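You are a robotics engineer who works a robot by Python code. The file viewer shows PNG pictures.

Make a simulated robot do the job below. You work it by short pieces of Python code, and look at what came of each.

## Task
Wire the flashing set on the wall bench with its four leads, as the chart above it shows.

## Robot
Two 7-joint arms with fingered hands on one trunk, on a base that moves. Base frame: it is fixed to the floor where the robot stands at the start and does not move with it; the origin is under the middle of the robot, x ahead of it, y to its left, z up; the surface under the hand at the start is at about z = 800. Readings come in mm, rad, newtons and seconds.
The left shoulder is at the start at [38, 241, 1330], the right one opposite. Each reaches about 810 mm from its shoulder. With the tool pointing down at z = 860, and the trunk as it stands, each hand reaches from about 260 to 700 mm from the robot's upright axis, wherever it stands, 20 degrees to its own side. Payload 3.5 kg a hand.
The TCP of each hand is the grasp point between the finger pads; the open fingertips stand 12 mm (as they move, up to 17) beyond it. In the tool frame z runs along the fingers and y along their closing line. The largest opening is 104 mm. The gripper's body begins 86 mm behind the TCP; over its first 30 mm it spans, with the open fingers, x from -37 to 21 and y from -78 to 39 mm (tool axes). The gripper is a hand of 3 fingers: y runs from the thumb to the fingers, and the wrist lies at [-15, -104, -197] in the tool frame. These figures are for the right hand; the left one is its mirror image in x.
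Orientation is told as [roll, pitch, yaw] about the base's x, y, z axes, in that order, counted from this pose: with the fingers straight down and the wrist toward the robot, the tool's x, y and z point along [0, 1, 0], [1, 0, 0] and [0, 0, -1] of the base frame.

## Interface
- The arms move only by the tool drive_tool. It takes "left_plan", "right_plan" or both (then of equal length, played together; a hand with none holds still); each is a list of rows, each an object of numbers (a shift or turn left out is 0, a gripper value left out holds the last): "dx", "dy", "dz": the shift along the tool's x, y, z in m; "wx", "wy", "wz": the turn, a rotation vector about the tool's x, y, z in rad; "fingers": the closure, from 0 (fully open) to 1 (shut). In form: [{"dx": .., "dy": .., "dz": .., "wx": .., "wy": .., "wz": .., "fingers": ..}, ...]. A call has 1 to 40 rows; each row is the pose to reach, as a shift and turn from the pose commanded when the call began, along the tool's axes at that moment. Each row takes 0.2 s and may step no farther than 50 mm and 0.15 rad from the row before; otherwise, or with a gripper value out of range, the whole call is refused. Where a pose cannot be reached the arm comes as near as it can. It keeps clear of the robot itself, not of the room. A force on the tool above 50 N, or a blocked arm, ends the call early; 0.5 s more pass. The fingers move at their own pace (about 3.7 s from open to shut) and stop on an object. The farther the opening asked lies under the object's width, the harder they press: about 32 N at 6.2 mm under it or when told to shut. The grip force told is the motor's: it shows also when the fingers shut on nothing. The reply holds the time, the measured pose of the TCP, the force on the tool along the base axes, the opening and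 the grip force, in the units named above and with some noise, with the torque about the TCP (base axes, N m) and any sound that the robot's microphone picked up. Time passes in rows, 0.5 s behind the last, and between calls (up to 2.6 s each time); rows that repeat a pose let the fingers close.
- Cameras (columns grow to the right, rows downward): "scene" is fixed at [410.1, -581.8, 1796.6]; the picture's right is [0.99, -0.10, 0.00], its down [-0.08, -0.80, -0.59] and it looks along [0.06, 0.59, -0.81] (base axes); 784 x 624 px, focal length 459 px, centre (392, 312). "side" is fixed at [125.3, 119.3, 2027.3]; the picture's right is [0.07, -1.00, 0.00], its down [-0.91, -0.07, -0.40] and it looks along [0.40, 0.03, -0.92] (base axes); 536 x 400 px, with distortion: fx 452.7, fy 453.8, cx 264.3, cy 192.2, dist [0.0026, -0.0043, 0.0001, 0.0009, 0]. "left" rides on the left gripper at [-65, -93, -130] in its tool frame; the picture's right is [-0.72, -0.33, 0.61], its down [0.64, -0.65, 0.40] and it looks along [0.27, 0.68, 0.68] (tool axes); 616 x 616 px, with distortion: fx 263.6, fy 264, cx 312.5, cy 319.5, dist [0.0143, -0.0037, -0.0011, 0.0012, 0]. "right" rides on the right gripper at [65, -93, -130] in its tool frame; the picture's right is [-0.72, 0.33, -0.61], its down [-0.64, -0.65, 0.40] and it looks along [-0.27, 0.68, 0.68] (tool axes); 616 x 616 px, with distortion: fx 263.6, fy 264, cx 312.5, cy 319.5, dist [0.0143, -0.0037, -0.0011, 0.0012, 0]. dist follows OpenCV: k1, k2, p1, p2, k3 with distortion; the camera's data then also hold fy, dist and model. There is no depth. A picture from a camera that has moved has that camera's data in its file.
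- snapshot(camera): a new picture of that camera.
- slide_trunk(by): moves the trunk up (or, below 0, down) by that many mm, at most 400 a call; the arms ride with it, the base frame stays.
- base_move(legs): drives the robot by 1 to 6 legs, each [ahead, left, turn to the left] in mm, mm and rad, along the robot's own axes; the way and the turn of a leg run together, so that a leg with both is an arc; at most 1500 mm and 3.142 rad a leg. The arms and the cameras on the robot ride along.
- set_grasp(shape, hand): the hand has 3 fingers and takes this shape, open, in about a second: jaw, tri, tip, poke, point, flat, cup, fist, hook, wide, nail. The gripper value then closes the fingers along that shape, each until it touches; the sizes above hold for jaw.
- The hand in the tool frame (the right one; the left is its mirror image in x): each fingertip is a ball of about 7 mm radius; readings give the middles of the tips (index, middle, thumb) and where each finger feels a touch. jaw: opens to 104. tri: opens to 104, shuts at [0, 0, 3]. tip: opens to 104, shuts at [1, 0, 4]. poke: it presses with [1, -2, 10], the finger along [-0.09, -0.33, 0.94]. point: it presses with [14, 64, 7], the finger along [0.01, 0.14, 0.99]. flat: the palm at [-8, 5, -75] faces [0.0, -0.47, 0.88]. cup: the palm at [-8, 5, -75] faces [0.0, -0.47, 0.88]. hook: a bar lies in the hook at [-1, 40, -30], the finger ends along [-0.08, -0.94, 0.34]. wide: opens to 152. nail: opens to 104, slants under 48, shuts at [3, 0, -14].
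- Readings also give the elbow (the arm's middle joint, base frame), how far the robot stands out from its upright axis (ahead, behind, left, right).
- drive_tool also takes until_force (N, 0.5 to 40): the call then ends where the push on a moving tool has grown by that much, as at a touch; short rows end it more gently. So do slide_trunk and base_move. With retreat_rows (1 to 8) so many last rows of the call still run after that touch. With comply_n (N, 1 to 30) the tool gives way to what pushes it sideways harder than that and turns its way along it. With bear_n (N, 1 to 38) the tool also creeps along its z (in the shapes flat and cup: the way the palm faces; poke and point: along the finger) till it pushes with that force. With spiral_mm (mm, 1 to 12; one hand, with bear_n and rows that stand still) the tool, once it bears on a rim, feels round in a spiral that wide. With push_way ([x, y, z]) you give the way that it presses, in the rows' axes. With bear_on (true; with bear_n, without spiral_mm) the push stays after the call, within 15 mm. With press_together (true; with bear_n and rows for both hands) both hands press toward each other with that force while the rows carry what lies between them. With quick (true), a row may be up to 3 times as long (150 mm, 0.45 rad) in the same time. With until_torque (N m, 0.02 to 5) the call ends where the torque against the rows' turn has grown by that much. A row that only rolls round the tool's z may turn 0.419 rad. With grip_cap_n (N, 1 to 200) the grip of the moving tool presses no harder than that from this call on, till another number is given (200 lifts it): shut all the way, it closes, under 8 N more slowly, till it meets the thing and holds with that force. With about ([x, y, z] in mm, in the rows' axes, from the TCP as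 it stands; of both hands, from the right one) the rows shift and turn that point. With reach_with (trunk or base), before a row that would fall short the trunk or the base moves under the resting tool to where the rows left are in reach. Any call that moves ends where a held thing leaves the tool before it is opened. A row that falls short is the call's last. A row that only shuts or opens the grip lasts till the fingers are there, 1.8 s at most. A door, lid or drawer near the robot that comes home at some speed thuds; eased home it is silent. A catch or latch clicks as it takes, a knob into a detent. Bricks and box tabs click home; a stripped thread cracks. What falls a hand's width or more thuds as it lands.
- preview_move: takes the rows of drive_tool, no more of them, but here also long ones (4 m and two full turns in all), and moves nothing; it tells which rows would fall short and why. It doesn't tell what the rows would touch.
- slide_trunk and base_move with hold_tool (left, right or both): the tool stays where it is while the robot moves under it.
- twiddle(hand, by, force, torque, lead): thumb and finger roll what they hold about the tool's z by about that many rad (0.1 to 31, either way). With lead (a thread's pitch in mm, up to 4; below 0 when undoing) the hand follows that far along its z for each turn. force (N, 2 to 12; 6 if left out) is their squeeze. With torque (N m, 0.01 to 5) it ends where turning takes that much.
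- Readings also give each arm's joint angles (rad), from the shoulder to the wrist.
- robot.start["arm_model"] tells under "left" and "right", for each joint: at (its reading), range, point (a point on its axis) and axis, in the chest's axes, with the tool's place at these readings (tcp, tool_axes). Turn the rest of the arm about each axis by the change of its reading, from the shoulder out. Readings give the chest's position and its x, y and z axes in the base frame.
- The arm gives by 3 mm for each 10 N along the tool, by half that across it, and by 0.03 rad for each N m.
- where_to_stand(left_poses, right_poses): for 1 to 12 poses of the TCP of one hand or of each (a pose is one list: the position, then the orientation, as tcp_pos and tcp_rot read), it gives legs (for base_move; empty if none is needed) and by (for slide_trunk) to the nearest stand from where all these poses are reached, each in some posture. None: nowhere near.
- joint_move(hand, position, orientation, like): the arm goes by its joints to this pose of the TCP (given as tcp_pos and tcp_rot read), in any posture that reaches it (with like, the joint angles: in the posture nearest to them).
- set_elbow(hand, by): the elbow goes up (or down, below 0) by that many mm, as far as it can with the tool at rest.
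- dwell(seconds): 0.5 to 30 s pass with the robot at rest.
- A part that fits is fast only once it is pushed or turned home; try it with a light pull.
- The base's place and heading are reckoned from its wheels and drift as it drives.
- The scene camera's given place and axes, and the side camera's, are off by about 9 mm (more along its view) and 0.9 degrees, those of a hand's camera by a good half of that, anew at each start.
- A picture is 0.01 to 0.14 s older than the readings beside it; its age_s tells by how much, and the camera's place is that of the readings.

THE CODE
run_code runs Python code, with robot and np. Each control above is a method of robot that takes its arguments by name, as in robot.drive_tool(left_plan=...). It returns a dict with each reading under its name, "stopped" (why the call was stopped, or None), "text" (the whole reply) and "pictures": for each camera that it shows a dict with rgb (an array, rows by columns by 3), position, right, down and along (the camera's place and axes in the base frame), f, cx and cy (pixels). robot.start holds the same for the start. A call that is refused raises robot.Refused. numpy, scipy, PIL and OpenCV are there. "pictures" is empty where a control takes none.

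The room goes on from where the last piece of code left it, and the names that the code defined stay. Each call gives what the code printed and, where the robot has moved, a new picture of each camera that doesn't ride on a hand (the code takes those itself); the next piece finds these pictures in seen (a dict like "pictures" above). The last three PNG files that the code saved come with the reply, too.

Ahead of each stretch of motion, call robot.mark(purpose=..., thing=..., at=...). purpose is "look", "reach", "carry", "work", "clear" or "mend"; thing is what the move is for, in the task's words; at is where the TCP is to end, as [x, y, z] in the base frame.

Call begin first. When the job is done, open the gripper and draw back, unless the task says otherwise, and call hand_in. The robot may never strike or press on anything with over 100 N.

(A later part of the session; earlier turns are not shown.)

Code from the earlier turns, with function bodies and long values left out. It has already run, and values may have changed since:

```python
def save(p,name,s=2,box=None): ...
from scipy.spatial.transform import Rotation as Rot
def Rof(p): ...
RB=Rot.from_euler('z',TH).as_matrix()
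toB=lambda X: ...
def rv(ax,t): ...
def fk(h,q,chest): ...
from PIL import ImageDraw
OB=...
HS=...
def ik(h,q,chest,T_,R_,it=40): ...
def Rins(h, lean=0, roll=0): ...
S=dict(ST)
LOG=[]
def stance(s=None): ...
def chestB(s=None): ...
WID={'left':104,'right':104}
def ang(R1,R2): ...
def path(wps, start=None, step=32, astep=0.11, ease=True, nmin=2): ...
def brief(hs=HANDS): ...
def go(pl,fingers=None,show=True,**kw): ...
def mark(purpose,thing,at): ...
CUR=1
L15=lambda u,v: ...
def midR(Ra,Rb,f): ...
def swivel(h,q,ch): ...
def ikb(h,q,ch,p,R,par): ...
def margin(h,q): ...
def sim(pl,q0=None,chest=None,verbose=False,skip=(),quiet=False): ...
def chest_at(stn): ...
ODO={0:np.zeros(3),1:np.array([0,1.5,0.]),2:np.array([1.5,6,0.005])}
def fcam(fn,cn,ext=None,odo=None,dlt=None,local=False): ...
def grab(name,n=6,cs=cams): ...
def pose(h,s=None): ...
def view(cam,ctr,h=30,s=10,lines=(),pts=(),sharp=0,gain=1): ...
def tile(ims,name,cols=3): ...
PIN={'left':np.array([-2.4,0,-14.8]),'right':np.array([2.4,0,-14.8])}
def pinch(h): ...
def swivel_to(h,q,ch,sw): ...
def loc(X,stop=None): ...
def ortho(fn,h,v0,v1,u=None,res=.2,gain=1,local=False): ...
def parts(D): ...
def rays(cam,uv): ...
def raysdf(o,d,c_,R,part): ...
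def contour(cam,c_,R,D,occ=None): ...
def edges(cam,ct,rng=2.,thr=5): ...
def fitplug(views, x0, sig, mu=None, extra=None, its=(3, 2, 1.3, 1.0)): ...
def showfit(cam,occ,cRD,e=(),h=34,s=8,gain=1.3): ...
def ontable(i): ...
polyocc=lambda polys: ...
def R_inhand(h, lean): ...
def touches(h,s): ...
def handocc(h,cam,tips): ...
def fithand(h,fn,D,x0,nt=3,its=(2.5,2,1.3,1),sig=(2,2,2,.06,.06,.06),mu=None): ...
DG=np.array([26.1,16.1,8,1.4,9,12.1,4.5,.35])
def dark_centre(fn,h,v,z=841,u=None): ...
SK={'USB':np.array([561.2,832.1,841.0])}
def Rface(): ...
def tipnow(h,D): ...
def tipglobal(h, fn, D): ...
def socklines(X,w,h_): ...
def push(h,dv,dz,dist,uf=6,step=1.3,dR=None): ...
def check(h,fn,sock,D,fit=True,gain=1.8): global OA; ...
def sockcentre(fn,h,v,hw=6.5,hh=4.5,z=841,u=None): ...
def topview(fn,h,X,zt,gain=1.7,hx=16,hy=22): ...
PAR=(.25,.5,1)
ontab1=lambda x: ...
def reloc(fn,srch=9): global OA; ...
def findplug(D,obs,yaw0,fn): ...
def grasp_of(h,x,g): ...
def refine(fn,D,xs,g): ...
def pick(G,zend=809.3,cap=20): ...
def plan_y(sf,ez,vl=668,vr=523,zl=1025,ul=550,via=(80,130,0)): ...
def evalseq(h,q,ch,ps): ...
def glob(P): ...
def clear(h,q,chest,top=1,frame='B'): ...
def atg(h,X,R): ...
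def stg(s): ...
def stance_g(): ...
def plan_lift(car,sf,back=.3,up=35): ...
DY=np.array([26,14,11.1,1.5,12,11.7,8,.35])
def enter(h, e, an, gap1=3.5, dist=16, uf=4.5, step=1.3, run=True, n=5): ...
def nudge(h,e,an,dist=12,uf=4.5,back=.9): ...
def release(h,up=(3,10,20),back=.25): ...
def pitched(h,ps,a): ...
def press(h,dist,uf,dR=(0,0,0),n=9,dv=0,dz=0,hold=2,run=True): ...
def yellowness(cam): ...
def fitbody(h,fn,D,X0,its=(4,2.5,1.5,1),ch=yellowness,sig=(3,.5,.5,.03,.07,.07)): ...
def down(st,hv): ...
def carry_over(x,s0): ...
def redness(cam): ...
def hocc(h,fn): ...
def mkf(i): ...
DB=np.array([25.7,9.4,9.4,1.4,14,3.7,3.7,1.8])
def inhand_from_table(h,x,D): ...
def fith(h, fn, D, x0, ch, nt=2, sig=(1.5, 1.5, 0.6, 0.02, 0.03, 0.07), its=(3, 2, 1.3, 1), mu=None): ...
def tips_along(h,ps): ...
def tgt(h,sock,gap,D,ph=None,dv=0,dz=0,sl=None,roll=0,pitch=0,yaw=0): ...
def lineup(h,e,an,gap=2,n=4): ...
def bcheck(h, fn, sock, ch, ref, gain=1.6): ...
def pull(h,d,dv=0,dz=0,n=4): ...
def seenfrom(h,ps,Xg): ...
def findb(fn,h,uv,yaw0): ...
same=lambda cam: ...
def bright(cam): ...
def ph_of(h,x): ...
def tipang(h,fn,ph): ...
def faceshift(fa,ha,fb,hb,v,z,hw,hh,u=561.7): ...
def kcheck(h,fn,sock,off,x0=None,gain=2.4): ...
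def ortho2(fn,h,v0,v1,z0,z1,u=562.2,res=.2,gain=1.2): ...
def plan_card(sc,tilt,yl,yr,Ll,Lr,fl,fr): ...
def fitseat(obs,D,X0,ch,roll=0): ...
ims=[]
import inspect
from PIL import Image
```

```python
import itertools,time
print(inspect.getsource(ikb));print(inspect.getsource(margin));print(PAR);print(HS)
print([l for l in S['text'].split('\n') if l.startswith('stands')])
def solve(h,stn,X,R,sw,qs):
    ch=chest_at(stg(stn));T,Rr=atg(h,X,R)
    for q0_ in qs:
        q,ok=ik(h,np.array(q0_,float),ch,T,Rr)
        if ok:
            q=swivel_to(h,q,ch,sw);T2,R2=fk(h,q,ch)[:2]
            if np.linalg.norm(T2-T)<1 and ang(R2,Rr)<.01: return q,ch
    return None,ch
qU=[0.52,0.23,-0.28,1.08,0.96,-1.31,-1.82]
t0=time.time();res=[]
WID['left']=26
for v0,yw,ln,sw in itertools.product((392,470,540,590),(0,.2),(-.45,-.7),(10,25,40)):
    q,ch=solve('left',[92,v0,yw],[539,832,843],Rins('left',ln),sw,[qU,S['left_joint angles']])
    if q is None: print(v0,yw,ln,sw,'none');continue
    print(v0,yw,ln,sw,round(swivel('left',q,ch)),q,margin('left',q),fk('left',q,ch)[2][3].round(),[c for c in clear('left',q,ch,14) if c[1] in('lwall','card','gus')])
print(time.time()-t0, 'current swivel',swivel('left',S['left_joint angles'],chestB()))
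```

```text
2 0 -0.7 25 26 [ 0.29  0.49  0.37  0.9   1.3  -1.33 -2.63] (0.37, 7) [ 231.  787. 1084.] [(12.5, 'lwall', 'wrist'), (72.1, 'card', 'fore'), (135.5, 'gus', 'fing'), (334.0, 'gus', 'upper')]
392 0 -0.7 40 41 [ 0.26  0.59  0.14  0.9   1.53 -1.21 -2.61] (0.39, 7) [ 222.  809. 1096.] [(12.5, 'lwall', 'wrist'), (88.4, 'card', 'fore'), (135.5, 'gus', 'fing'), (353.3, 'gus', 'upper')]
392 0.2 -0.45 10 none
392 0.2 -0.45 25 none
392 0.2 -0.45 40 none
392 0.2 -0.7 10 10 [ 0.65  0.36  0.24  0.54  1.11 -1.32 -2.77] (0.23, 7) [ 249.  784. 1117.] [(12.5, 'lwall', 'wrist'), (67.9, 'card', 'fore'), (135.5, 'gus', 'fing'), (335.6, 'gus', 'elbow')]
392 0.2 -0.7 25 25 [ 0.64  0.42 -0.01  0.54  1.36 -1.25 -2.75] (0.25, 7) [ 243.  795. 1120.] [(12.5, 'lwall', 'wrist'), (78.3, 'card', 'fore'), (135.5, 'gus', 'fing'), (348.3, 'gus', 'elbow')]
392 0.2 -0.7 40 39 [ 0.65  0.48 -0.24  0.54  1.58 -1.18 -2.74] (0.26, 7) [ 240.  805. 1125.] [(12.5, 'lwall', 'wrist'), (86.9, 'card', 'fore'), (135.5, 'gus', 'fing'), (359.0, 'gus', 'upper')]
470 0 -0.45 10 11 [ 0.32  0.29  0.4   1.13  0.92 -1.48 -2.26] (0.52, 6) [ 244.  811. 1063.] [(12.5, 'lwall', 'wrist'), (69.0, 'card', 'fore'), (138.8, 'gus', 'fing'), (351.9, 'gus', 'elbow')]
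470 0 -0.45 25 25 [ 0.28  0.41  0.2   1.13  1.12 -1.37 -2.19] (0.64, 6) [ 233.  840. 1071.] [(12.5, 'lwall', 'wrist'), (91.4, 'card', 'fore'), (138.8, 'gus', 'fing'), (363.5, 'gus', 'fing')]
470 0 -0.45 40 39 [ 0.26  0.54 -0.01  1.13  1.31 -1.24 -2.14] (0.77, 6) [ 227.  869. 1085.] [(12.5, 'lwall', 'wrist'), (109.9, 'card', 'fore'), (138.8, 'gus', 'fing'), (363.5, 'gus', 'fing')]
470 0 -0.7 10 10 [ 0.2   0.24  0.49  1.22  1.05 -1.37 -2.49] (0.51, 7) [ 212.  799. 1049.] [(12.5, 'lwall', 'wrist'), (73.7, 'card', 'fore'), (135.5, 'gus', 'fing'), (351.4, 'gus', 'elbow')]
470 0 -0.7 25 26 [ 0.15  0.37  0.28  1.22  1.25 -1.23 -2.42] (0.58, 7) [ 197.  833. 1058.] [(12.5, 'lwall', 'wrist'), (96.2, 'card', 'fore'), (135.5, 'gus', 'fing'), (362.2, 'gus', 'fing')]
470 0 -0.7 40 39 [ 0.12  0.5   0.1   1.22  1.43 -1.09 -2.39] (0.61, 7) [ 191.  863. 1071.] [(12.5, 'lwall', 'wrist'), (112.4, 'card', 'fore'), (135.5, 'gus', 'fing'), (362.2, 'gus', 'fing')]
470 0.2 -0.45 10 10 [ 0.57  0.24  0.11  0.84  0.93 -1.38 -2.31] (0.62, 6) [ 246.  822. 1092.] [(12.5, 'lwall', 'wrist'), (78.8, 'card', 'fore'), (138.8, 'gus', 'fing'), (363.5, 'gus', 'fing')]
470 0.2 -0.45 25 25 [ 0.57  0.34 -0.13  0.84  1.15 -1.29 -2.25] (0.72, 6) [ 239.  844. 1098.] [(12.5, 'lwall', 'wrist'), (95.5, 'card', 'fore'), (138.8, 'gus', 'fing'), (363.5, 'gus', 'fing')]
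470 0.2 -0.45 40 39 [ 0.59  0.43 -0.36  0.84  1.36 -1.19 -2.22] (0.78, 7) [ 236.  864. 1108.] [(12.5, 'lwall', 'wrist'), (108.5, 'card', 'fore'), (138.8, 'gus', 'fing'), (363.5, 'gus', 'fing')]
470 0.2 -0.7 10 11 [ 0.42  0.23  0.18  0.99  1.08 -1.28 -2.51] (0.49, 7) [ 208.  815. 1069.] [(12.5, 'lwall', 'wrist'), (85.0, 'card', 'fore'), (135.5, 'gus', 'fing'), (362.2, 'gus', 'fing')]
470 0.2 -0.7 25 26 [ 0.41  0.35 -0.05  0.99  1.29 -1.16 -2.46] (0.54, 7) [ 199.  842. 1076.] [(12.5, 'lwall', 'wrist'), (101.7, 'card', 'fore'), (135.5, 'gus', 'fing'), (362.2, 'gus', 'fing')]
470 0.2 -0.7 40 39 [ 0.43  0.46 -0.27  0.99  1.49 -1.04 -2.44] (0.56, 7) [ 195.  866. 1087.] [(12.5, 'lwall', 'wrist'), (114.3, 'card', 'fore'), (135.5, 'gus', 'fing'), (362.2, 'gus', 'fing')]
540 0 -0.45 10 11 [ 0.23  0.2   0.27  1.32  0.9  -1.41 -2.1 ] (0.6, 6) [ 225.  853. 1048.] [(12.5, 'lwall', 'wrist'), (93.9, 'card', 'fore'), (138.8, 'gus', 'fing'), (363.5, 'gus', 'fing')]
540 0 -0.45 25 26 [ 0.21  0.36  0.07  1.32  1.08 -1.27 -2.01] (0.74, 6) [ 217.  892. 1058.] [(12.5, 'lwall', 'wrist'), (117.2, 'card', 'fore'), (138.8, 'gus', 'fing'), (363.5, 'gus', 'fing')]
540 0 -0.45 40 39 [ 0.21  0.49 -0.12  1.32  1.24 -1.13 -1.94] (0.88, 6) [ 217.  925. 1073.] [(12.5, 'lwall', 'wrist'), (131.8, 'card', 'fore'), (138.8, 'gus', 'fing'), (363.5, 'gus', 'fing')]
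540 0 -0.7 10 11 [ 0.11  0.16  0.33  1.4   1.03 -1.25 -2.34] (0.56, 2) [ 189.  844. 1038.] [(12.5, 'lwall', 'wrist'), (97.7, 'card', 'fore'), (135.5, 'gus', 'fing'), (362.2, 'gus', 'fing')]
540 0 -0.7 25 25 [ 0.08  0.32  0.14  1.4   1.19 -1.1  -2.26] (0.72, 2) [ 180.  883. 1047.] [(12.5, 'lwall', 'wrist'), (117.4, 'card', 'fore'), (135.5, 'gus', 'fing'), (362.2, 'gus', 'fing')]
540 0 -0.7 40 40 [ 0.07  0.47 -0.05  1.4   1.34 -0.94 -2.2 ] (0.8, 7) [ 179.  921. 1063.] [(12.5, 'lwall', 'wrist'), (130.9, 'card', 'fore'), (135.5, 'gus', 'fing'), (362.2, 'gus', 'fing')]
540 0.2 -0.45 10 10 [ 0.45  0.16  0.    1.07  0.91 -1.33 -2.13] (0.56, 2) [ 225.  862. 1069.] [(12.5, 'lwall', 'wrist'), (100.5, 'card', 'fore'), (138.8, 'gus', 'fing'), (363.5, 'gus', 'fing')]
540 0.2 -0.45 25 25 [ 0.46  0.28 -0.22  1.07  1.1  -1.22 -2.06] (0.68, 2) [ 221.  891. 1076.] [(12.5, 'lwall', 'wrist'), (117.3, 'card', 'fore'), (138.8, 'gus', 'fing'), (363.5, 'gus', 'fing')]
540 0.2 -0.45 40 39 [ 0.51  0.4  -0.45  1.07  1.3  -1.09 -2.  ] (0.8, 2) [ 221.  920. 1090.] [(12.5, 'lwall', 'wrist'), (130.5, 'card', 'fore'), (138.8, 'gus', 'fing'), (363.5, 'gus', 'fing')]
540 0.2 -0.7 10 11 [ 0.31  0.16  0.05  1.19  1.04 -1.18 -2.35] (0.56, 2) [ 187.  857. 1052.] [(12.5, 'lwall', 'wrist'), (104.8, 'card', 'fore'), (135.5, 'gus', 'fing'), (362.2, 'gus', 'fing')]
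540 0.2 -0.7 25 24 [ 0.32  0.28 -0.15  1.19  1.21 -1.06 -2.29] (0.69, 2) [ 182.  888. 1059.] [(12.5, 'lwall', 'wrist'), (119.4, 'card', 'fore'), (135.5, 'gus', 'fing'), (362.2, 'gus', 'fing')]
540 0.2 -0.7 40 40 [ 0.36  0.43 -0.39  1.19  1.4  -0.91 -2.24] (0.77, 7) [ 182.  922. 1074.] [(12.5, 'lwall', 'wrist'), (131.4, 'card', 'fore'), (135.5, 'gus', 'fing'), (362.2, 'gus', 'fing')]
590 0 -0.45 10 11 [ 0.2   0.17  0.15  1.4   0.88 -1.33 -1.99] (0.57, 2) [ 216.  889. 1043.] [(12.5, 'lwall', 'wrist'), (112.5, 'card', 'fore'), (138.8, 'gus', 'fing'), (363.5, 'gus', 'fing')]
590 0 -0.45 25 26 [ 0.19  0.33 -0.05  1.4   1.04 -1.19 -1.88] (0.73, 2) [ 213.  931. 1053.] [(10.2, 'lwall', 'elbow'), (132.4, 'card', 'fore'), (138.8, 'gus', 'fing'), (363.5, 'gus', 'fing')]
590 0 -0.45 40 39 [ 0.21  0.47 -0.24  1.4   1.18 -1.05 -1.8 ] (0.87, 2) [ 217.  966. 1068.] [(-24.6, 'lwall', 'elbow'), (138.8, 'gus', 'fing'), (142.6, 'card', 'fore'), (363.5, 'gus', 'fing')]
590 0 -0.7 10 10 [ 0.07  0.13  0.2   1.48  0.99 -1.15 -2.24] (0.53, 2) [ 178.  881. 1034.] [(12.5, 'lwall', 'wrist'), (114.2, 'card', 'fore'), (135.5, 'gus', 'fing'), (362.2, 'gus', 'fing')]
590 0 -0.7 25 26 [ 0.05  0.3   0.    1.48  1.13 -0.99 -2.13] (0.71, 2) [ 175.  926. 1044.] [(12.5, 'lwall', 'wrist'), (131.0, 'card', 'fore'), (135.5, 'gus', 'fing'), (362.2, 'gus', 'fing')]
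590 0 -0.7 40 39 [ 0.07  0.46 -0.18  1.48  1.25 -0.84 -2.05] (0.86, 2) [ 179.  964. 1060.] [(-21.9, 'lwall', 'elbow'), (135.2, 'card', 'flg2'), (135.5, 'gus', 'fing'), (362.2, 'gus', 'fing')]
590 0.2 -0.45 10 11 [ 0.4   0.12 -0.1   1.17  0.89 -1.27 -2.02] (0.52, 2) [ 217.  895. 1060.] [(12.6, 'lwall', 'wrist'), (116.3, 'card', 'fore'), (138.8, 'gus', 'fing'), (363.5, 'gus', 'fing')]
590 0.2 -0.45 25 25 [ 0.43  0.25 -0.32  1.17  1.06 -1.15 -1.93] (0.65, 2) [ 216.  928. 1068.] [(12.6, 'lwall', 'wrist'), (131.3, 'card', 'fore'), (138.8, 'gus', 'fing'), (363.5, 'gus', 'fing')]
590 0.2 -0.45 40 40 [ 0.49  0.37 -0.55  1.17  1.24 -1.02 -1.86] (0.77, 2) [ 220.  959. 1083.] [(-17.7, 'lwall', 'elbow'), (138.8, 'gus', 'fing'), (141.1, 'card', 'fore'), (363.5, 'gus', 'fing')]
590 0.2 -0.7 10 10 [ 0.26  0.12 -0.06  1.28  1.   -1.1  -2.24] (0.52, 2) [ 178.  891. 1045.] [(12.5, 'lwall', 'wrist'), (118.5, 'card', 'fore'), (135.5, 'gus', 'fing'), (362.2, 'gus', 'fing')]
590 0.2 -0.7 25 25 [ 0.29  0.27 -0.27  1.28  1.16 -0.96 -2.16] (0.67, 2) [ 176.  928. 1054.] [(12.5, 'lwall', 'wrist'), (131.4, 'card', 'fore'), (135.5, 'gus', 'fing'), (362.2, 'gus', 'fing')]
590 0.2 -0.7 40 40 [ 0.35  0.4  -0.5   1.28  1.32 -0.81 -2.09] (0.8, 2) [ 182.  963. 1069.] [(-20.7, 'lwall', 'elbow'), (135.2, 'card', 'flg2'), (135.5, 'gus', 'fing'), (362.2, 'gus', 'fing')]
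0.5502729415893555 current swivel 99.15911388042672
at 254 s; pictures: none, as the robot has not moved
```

```python
for nm,X in (('HOST',[539,731,843]),('USB',[539,832,843])):
  for v0 in (392,470):
    for ln in (-.35,-.45,-.6):
      for sw in (25,60,90,110):
        q,ch=solve('left',[92,v0,0.004],X,Rins('left',ln),sw,[qU,S['left_joint angles']])
        if q is None: print(nm,v0,ln,sw,'none');continue
        print(nm,v0,ln,round(swivel('left',q,ch)),q,margin('left',q),fk('left',q,ch)[2][3].round(),[c for c in clear('left',q,ch,14) if c[1] in('lwall','card')])
print(HS,PAR)
```

```text
HOST 392 -0.35 25 [ 0.32  0.4   0.12  1.13  1.08 -1.39 -2.06] (0.61, 6) [ 241.  758. 1073.] [(1.8, 'card', 'fore'), (113.5, 'lwall', 'wrist')]
HOST 392 -0.35 59 [ 0.37  0.7  -0.42  1.13  1.54 -1.08 -1.97] (0.93, 6) [ 242.  822. 1115.] [(32.6, 'card', 'fore'), (113.5, 'lwall', 'wrist')]
HOST 392 -0.35 89 [ 0.63  0.9  -1.06  1.13  2.03 -0.79 -2.04] (0.84, 5) [ 268.  857. 1167.] [(45.4, 'card', 'fore'), (83.5, 'lwall', 'elbow')]
HOST 392 -0.35 109 [ 0.92  0.94 -1.59  1.13  2.45 -0.64 -2.23] (0.41, 5) [ 295.  863. 1203.] [(49.7, 'card', 'fore'), (76.8, 'lwall', 'elbow')]
HOST 392 -0.45 25 [ 0.25  0.39  0.15  1.2   1.11 -1.33 -2.13] (0.67, 6) [ 224.  756. 1066.] [(3.9, 'card', 'fore'), (113.5, 'lwall', 'wrist')]
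HOST 392 -0.45 59 [ 0.29  0.71 -0.37  1.2   1.56 -1.   -2.04] (0.96, 7) [ 225.  825. 1110.] [(33.2, 'card', 'fore'), (113.5, 'lwall', 'wrist')]
HOST 392 -0.45 89 [ 0.55  0.93 -1.    1.2   2.05 -0.71 -2.13] (0.82, 5) [ 253.  863. 1164.] [(44.8, 'card', 'fore'), (77.7, 'lwall', 'elbow')]
HOST 392 -0.45 109 [ 0.86  0.98 -1.55  1.2   2.52 -0.55 -2.36] (0.35, 5) [ 282.  870. 1201.] [(47.3, 'card', 'fore'), (69.4, 'lwall', 'elbow')]
HOST 392 -0.6 26 [ 0.17  0.37  0.2   1.26  1.18 -1.24 -2.26] (0.74, 7) [ 201.  753. 1059.] [(7.2, 'card', 'fore'), (113.5, 'lwall', 'wrist')]
HOST 392 -0.6 59 [ 0.19  0.7  -0.3   1.26  1.61 -0.89 -2.19] (0.81, 7) [ 201.  826. 1102.] [(32.8, 'card', 'fore'), (113.5, 'lwall', 'wrist')]
HOST 392 -0.6 89 [ 0.43  0.94 -0.91  1.26  2.13 -0.59 -2.33] (0.67, 7) [ 232.  868. 1157.] [(42.7, 'card', 'fore'), (73.2, 'lwall', 'elbow')]
HOST 392 -0.6 109 [ 0.76  1.02 -1.47  1.26  2.69 -0.44 -2.65] (0.17, 5) [ 264.  878. 1196.] [(44.9, 'card', 'fore'), (62.5, 'lwall', 'elbow')]
HOST 470 -0.35 25 [ 0.26  0.34 -0.03  1.31  1.03 -1.3  -1.86] (0.71, 6) [ 229.  814. 1060.] [(25.3, 'card', 'fore'), (113.5, 'lwall', 'wrist')]
HOST 470 -0.35 59 [ 0.38  0.67 -0.58  1.31  1.44 -0.94 -1.73] (1.07, 6) [ 245.  890. 1107.] [(51.0, 'lwall', 'elbow'), (53.3, 'card', 'fore')]
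HOST 470 -0.35 89 [ 0.71  0.86 -1.23  1.31  1.88 -0.62 -1.77] (0.98, 5) [ 285.  924. 1166.] [(15.4, 'lwall', 'elbow'), (62.3, 'card', 'fore')]
HOST 470 -0.35 109 [ 1.02  0.88 -1.75  1.31  2.34 -0.43 -1.99] (0.52, 5) [ 318.  926. 1207.] [(12.7, 'lwall', 'elbow'), (65.0, 'card', 'fore')]
HOST 470 -0.45 26 [ 0.2   0.34 -0.01  1.37  1.06 -1.22 -1.93] (0.74, 2) [ 211.  815. 1055.] [(26.0, 'card', 'fore'), (113.5, 'lwall', 'wrist')]
HOST 470 -0.45 59 [ 0.31  0.68 -0.53  1.37  1.43 -0.86 -1.79] (1.08, 2) [ 229.  893. 1102.] [(48.1, 'lwall', 'elbow'), (50.3, 'card', 'fore')]
HOST 470 -0.45 89 [ 0.65  0.89 -1.2   1.37  1.87 -0.51 -1.83] (0.99, 5) [ 272.  931. 1163.] [(9.2, 'lwall', 'elbow'), (58.1, 'card', 'fore')]
HOST 470 -0.45 109 [ 0.98  0.91 -1.73  1.37  2.4  -0.32 -2.13] (0.47, 5) [ 308.  934. 1204.] [(5.6, 'lwall', 'elbow'), (59.4, 'card', 'fore')]
HOST 470 -0.6 25 [ 0.11  0.32  0.04  1.43  1.1  -1.11 -2.07] (0.72, 2) [ 188.  811. 1048.] [(25.6, 'card', 'fore'), (113.5, 'lwall', 'wrist')]
HOST 470 -0.6 59 [ 0.2   0.68 -0.48  1.43  1.45 -0.73 -1.93] (1.08, 7) [ 206.  895. 1096.] [(46.0, 'card', 'fore'), (46.8, 'lwall', 'elbow')]
HOST 470 -0.6 89 [ 0.54  0.91 -1.12  1.43  1.9  -0.38 -2.  ] (0.96, 5) [ 252.  936. 1156.] [(4.3, 'lwall', 'elbow'), (51.0, 'card', 'wrist')]
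HOST 470 -0.6 109 [ 0.9   0.95 -1.69  1.43  2.7  -0.19 -2.56] (0.16, 5) [ 292.  941. 1198.] [(-1.5, 'lwall', 'elbow'), (51.1, 'card', 'wrist')]
USB 392 -0.35 26 [ 0.54  0.54  0.18  0.66  1.11 -1.45 -2.38] (0.56, 6) [ 286.  795. 1119.] [(12.5, 'lwall', 'wrist'), (60.1, 'card', 'fore')]
USB 392 -0.35 60 [ 0.56  0.72 -0.4   0.66  1.66 -1.25 -2.34] (0.63, 4) [ 279.  826. 1141.] [(12.5, 'lwall', 'wrist'), (89.3, 'card', 'fore')]
USB 392 -0.35 90 [ 0.71  0.85 -1.    0.66  2.18 -1.09 -2.41] (0.6, 7) [ 288.  845. 1169.] [(12.5, 'lwall', 'wrist'), (104.0, 'card', 'fore')]
USB 392 -0.35 110 [ 0.87  0.88 -1.45  0.66  2.55 -1.01 -2.5 ] (0.31, 5) [ 300.  850. 1188.] [(12.5, 'lwall', 'wrist'), (108.8, 'card', 'fore')]
USB 392 -0.45 25 [ 0.45  0.53  0.25  0.77  1.15 -1.42 -2.43] (0.57, 7) [ 266.  793. 1106.] [(12.5, 'lwall', 'wrist'), (64.3, 'card', 'fore')]
USB 392 -0.45 59 [ 0.46  0.74 -0.31  0.77  1.69 -1.19 -2.39] (0.61, 7) [ 258.  832. 1132.] [(12.5, 'lwall', 'wrist'), (96.1, 'card', 'fore')]
USB 392 -0.45 90 [ 0.61  0.89 -0.92  0.77  2.21 -1.   -2.48] (0.52, 7) [ 268.  856. 1166.] [(12.5, 'lwall', 'wrist'), (111.4, 'card', 'fore')]
USB 392 -0.45 109 [ 0.8   0.94 -1.39  0.77  2.6  -0.91 -2.6 ] (0.26, 5) [ 283.  862. 1189.] [(12.5, 'lwall', 'wrist'), (115.3, 'card', 'fore')]
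USB 392 -0.6 26 [ 0.35  0.51  0.31  0.86  1.24 -1.36 -2.54] (0.46, 7) [ 243.  790. 1092.] [(12.5, 'lwall', 'wrist'), (70.0, 'card', 'fore')]
USB 392 -0.6 59 [ 0.33  0.74 -0.21  0.86  1.76 -1.11 -2.52] (0.48, 7) [ 232.  835. 1121.] [(12.5, 'lwall', 'wrist'), (102.1, 'card', 'fore')]
USB 392 -0.6 89 [ 0.48  0.92 -0.8   0.86  2.29 -0.91 -2.64] (0.37, 7) [ 244.  864. 1159.] [(12.5, 'lwall', 'wrist'), (117.2, 'card', 'fore')]
USB 392 -0.6 109 [ 0.69  0.99 -1.3   0.86  2.72 -0.82 -2.8 ] (0.14, 5) [ 262.  873. 1186.] [(12.5, 'lwall', 'wrist'), (121.3, 'card', 'fore')]
USB 470 -0.35 26 [ 0.35  0.43  0.14  1.06  1.09 -1.41 -2.12] (0.59, 6) [ 250.  844. 1080.] [(12.5, 'lwall', 'wrist'), (90.0, 'card', 'fore')]
USB 470 -0.35 60 [ 0.39  0.71 -0.4   1.06  1.57 -1.12 -2.04] (0.89, 6) [ 248.  903. 1119.] [(12.5, 'lwall', 'wrist'), (126.3, 'card', 'fore')]
USB 470 -0.35 89 [ 0.63  0.9  -1.03  1.06  2.06 -0.85 -2.12] (0.8, 5) [ 270.  935. 1168.] [(1.1, 'lwall', 'fore'), (139.4, 'card', 'fore')]
USB 470 -0.35 109 [ 0.9   0.95 -1.55  1.06  2.48 -0.71 -2.29] (0.38, 5) [ 295.  942. 1201.] [(-4.7, 'lwall', 'fore'), (142.7, 'card', 'fore')]
USB 470 -0.45 26 [ 0.28  0.42  0.18  1.13  1.13 -1.36 -2.19] (0.65, 6) [ 232.  842. 1072.] [(12.5, 'lwall', 'wrist'), (92.6, 'card', 'fore')]
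USB 470 -0.45 59 [ 0.31  0.71 -0.33  1.13  1.59 -1.05 -2.11] (0.89, 7) [ 230.  905. 1112.] [(12.5, 'lwall', 'wrist'), (127.4, 'card', 'fore')]
USB 470 -0.45 89 [ 0.54  0.93 -0.96  1.13  2.09 -0.77 -2.21] (0.77, 5) [ 254.  942. 1164.] [(-2.9, 'lwall', 'fore'), (139.7, 'card', 'fore')]
USB 470 -0.45 109 [ 0.84  0.99 -1.5   1.13  2.54 -0.62 -2.41] (0.33, 5) [ 281.  950. 1200.] [(-9.9, 'lwall', 'fore'), (142.1, 'card', 'fore')]
USB 470 -0.6 26 [ 0.2   0.39  0.24  1.2   1.19 -1.28 -2.32] (0.68, 7) [ 210.  837. 1063.] [(12.5, 'lwall', 'wrist'), (95.0, 'card', 'fore')]
USB 470 -0.6 59 [ 0.2   0.71 -0.25  1.2   1.65 -0.94 -2.26] (0.74, 7) [ 206.  905. 1104.] [(12.5, 'lwall', 'wrist'), (128.1, 'card', 'fore')]
USB 470 -0.6 89 [ 0.42  0.95 -0.87  1.2   2.18 -0.65 -2.4 ] (0.6, 7) [ 232.  947. 1158.] [(-5.8, 'lwall', 'elbow'), (138.7, 'card', 'fore')]
USB 470 -0.6 109 [ 0.73  1.03 -1.42  1.19  2.7  -0.52 -2.68] (0.17, 5) [ 262.  957. 1195.] [(-16.9, 'lwall', 'elbow'), (138.9, 'card', 'flg2')]
[('cam', [71, -108, -145], 19), ('brk', [40, -88, -142], 9), ('flg', [-15, -64, -143], 35), ('flg2', [-15, -82, -167], 38), ('palm', [-10, -40, -112], 28), ('palm', [-6, -20, -88], 24), ('palm', [-4, 0, -66], 22), ('thumb', [5, -40, -65], 19), ('fing', [0, 22, -40], 16), ('thumb', [2, -28, -30], 12)] (0.25, 0.5, 1)
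at 254 s; pictures: none, as the robot has not moved
```

```python
RH=rv([0,0,1],.07)@Rins('left',-.45)
Rn=rv([0,0,1],ODO[CUR][2])@pose('left')[1]
WID['left']=27
plH=path({'left':[atg('left',[560,610,1020],midR(Rn,Rins('left',-.1),.8)),atg('left',[552,705,925],Rins('left',-.3)),atg('left',[537,729,868],RH)]},step=26)
Q=sim(plH,verbose=True)
print([fk('left',q,chestB())[2][3].round().tolist() for q in Q['left']])
print([(round(l['left_width'],1)) for l in LOG[-30:]])
```

```text
left 0 True [ 1.73  0.86 -1.84  2.08  1.02 -0.92  0.74] (93.9, 'lwall', 'elbow')
left 1 True [ 1.72  0.88 -1.86  2.05  1.07 -0.85  0.6 ] (89.1, 'lwall', 'elbow')
left 2 True [ 1.71  0.91 -1.89  2.01  1.16 -0.75  0.41] (83.8, 'lwall', 'elbow')
left 3 True [ 1.7   0.93 -1.92  1.95  1.29 -0.67  0.17] (79.8, 'lwall', 'elbow')
left 4 True [ 1.69  0.94 -1.94  1.89  1.46 -0.61 -0.1 ] (77.1, 'lwall', 'elbow')
left 5 True [ 1.65  0.95 -1.94  1.82  1.65 -0.6  -0.4 ] (75.3, 'lwall', 'elbow')
left 6 True [ 1.6   0.95 -1.91  1.74  1.82 -0.62 -0.7 ] (74.2, 'lwall', 'elbow')
left 7 True [ 1.53  0.95 -1.86  1.66  1.96 -0.68 -0.97] (74.4, 'lwall', 'elbow')
left 8 True [ 1.47  0.98 -1.84  1.63  1.99 -0.67 -1.1 ] (58.9, 'card', 'cam')
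left 9 True [ 1.42  1.01 -1.82  1.6   2.03 -0.66 -1.25] (42.3, 'card', 'cam')
left 10 True [ 1.35  1.03 -1.78  1.55  2.08 -0.66 -1.41] (27.9, 'card', 'cam')
left 11 True [ 1.27  1.05 -1.75  1.5   2.14 -0.66 -1.58] (26.3, 'card', 'cam')
left 12 True [ 1.2   1.05 -1.7   1.43  2.21 -0.67 -1.75] (42.1, 'card', 'cam')
left 13 True [ 1.12  1.06 -1.67  1.4   2.26 -0.62 -1.88] (30.6, 'red', 'tip')
left 14 True [ 1.01  1.07 -1.62  1.39  2.31 -0.53 -2.01] (14.2, 'red', 'tip')
left 15 True [ 0.92  1.07 -1.57  1.37  2.37 -0.48 -2.11] (14.0, 'red', 'dip')
left 16 True [ 0.88  1.07 -1.54  1.36  2.39 -0.46 -2.16] (12.7, 'red', 'mid')
left 17 rows, unreached 0 margin (0.43, 4, 0) dq 0.3 end q [ 0.88  1.07 -1.54  1.36  2.39 -0.46 -2.16] elbow [ 271.  886. 1218.] [(12.7, 'red', 'mid', 16), (24.7, 'blk', 'thumb', 15), (26.3, 'card', 'cam', 11), (53.4, 'lwall', 'elbow', 15)]
arm-arm 238
[[360.0, 844.0, 1347.0], [356.0, 849.0, 1345.0], [351.0, 854.0, 1342.0], [347.0, 858.0, 1339.0], [344.0, 861.0, 1335.0], [342.0, 863.0, 1328.0], [340.0, 864.0, 1318.0], [339.0, 864.0, 1306.0], [333.0, 869.0, 1297.0], [324.0, 874.0, 1288.0], [315.0, 879.0, 1278.0], [308.0, 882.0, 1268.0], [303.0, 882.0, 1257.0], [295.0, 884.0, 1246.0], [284.0, 886.0, 1234.0], [275.0, 887.0, 1223.0], [271.0, 886.0, 1218.0]]
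[3.2, 3.1, 3.1, 3.2, 3.6, 3.6, 3.0, 20.9, 20.9, 20.9, 20.9, 20.9, 20.9, 20.9, 20.9, 20.9, 5.5, 5.5, 5.5, 6.2, 4.7, 3.6, 3.5, 15.4, 15.4, 15.4, 15.4, 15.4, 15.4, 15.4]
at 254 s; pictures: none, as the robot has not moved
```

```python
plH=path({'left':[atg('left',[562,612,1018],midR(Rn,Rins('left',-.06),.8)),atg('left',[554,708,925],Rins('left',-.24)),atg('left',[536,729,868],RH)]},step=26)
Q=sim(plH)
mark('reach','grey lead plug in the flasher HOST socket',atg('left',[539,730,843],RH)[0])
go(plH,fingers=.75)
F=grab('87');print(glob(pinch('left')))
L15(F) if 'L15' in globals() and callable(L15) else None
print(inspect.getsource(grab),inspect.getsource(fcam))
```

```text
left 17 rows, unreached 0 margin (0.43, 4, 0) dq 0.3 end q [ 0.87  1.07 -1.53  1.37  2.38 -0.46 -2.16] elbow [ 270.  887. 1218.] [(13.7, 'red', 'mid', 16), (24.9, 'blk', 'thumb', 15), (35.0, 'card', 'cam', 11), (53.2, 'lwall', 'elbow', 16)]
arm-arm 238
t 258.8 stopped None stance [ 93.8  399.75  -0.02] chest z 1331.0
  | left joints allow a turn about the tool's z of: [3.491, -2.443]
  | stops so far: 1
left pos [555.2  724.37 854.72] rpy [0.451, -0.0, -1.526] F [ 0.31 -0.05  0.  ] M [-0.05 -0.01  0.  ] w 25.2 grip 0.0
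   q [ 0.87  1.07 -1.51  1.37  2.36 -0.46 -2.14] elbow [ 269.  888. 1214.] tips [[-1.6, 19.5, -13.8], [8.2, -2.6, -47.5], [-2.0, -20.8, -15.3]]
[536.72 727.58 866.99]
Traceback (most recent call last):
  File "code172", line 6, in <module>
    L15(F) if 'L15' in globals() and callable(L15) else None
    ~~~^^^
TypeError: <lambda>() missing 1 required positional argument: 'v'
at 259 s; pictures: scene, side
```

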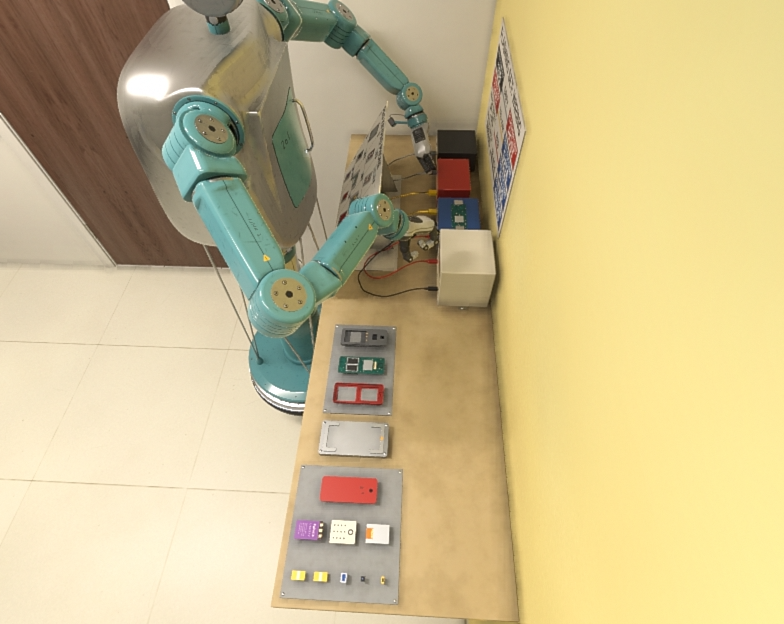

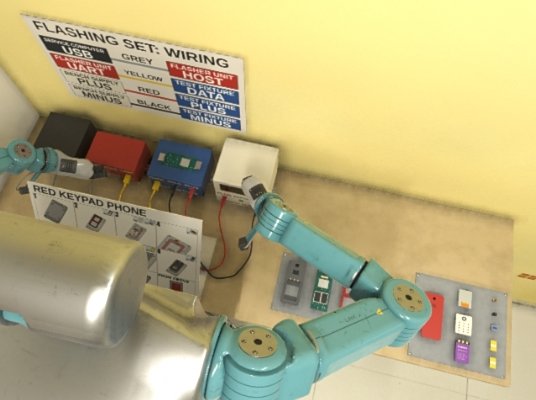

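```python
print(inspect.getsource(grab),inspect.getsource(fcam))
save(F['left']['rgb'],'a.png',2)
cam=fcam('87','left')
x,sd_,ims=fitseat([('87','left')],DG,[560,732.1,841.1],same);print(x.round(3),sd_)
x2,sd2,ims2=fitseat([('87','left')],DG,[559.4,832.9,841],same);print(x2.round(3),sd2)
tile(ims+ims2,'b.png',2)
tile([view(cam,[548,732,845],50,7,pts=[SK['HOST']],gain=1.4),view(cam,[548,832,841],50,7,pts=[SK['USB']],gain=2)],'c.png',2)
```

```text
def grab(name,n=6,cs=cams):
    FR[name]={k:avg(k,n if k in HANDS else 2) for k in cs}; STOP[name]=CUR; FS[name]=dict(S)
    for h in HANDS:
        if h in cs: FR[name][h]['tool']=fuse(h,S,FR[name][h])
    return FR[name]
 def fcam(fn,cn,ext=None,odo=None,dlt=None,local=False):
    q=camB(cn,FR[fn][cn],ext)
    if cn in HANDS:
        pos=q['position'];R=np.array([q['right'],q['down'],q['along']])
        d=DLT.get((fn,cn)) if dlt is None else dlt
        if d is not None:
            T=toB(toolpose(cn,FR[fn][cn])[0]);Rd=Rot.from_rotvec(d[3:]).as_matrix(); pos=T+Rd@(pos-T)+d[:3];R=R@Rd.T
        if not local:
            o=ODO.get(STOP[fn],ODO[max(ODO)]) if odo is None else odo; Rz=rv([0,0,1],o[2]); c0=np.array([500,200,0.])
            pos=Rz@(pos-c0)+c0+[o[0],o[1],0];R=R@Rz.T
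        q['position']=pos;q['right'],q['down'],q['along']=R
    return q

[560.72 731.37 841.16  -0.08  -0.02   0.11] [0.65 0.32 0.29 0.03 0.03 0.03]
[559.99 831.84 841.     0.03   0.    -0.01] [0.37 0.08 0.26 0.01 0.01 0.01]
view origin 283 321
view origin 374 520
at 259 s; pictures: a.png, b.png, c.png
```

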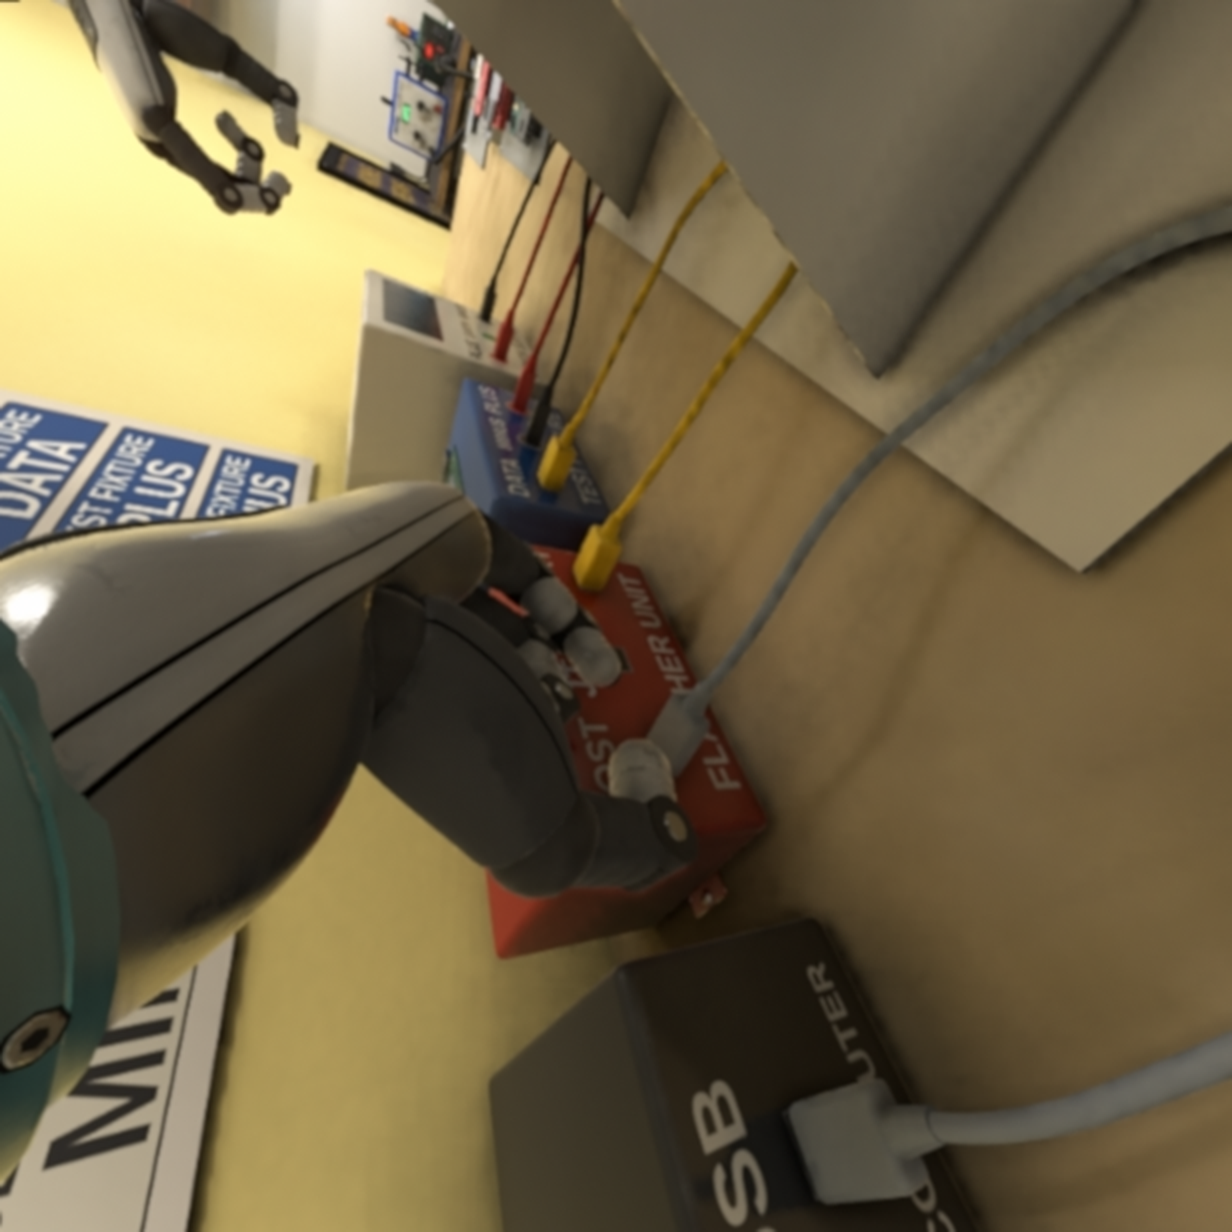

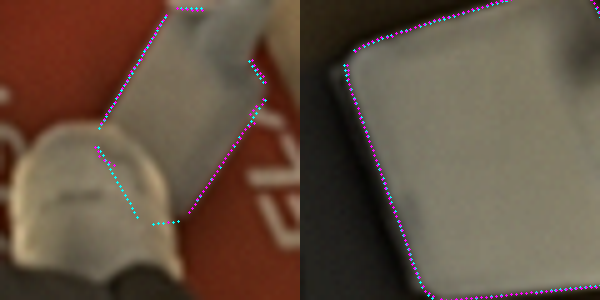

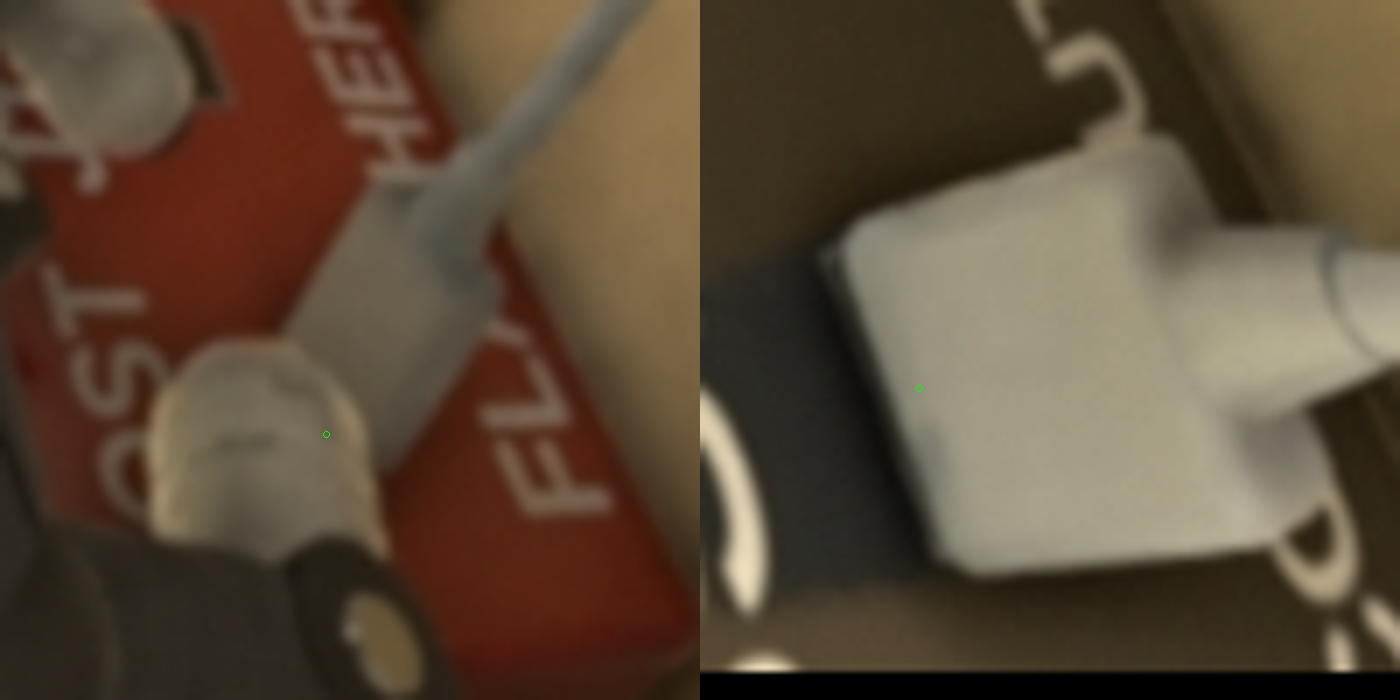

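```python
RH=rv([0,0,1],.08)@Rins('left',-.45)
pl=path({'left':[atg('left',[539.6,727.7,843.3],RH)]},step=7);sim(pl)
go(pl,until_force=6)
F=grab('88');print(glob(pinch('left')));cam=fcam('88','left')
x,sd_,ims=fitseat([('88','left')],DG,[560.7,731.4,841.1],same);print(x.round(3),sd_)
tile([view(cam,[548,732,845],50,7,pts=[SK['HOST']],gain=1.4),view(cam,[548,832,841],50,7,pts=[SK['USB']],gain=2)],'c.png',2)
```

```text
left 6 rows, unreached 0 margin (0.47, 5, 4) dq 0.02 end q [ 0.79  1.01 -1.45  1.27  2.39 -0.47 -2.21] elbow [ 272.  875. 1196.] [(8.7, 'red', 'mid', 5), (24.7, 'blk', 'thumb', 5), (36.2, 'table', 'ttip', 5), (39.1, 'card', 'fore', 1)]
arm-arm 414
t 260.5 stopped None stance [ 93.8  399.75  -0.02] chest z 1331.0
  | left joints allow a turn about the tool's z of: [3.665, -2.269]
  | stops so far: 1
left pos [556.7  725.07 830.74] rpy [0.449, -0.0, -1.517] F [0.74 0.42 0.9 ] M [ 0.03  0.   -0.03] w 25.2 grip 0.2
   q [ 0.79  1.01 -1.45  1.27  2.4  -0.47 -2.21] elbow [ 273.  877. 1194.] tips [[-1.6, 19.5, -13.8], [8.2, -2.6, -47.5], [-2.0, -20.8, -15.3]]
[538.23 728.25 843.02]
[559.86 732.06 840.97  -0.01  -0.03   0.12] [0.51 0.38 0.27 0.03 0.02 0.03]
view origin 251 319
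view origin 331 542
at 261 s; pictures: scene, side, c.png
```

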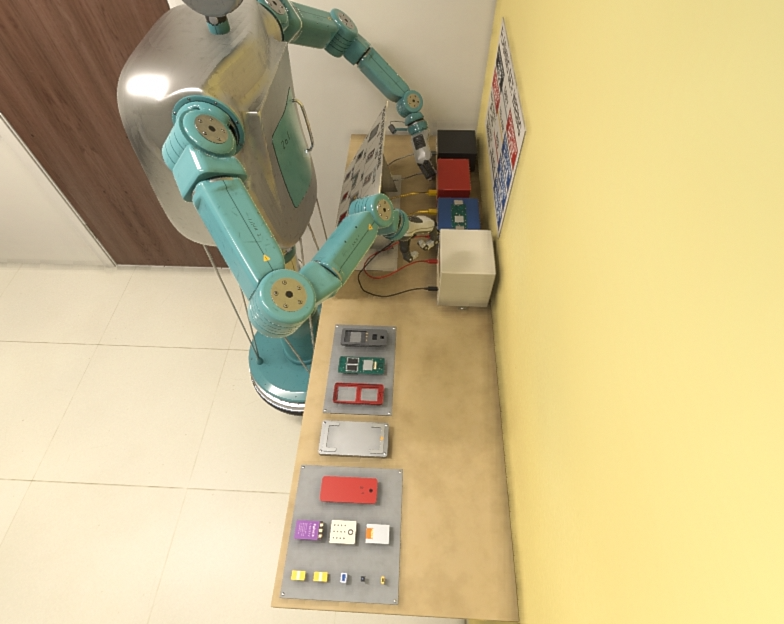

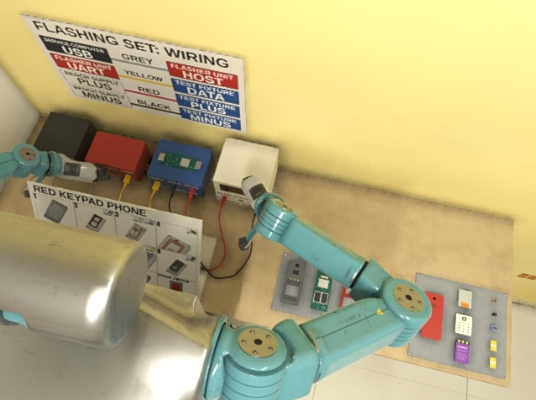

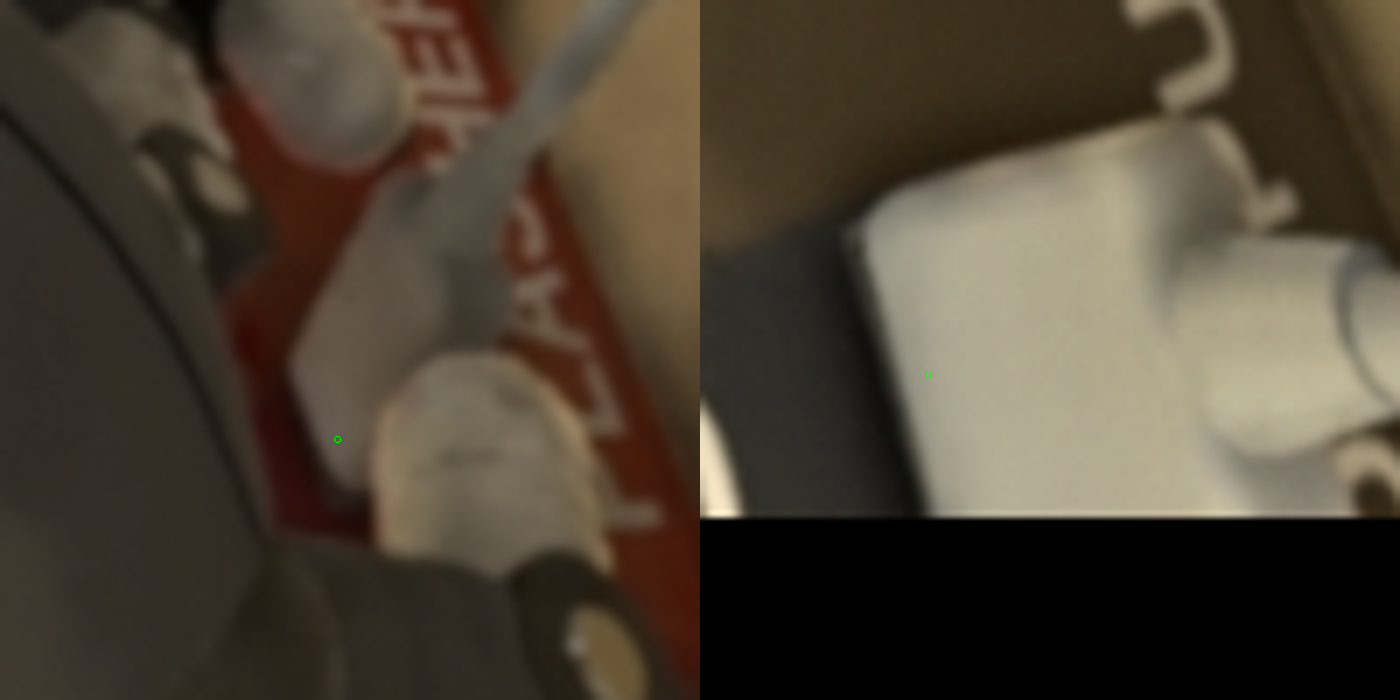

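```python
T,R=pose('left');go({'left':[(T,R)]*2},fingers=1)
F=grab('89');print(glob(pinch('left')),RB.T@np.array(S['left_mean force']));cam=fcam('89','left')
x,sd_,ims=fitseat([('89','left')],DG,[559.9,732,841.1],same);print(np.round(x,3).tolist(),sd_)
tile([view(cam,[548,732,845],50,7,pts=[SK['HOST']],gain=1.4),view(cam,[548,832,841],50,7,pts=[SK['USB']],gain=2)],'c.png',2)
```

```text
t 262.4 stopped None stance [ 93.8  399.75  -0.02] chest z 1331.0
  | left_mean force: [-0.06, -0.14, 0.49]
  | left_touch: [[-2.1, 7.0, -8.6], -, [-0.9, -8.8, -10.2]]
  | right_mean force: [-0.12, -0.05, -0.1]
  | left joints allow a turn about the tool's z of: [3.665, -2.269]
  | stops so far: 1
left pos [557.   726.51 830.99] rpy [0.45, 0.0, -1.516] F [0.16 1.54 1.  ] M [-0.04 -0.03  0.05] w 9.4 grip 21.5
   q [ 0.8   1.01 -1.45  1.27  2.39 -0.47 -2.21] elbow [ 271.  876. 1195.] tips [[-5.4, 10.7, -13.1], [7.7, -2.7, -57.0], [-2.5, -15.0, -13.6]]
[538.5  729.68 843.27] [-0.04 -0.15  0.49]
[559.989, 733.076, 840.948, 0.022, -0.045, 0.065] [0.52 0.38 0.27 0.03 0.02 0.04]
view origin 251 316
view origin 331 536
at 263 s; pictures: scene, side, c.png
```

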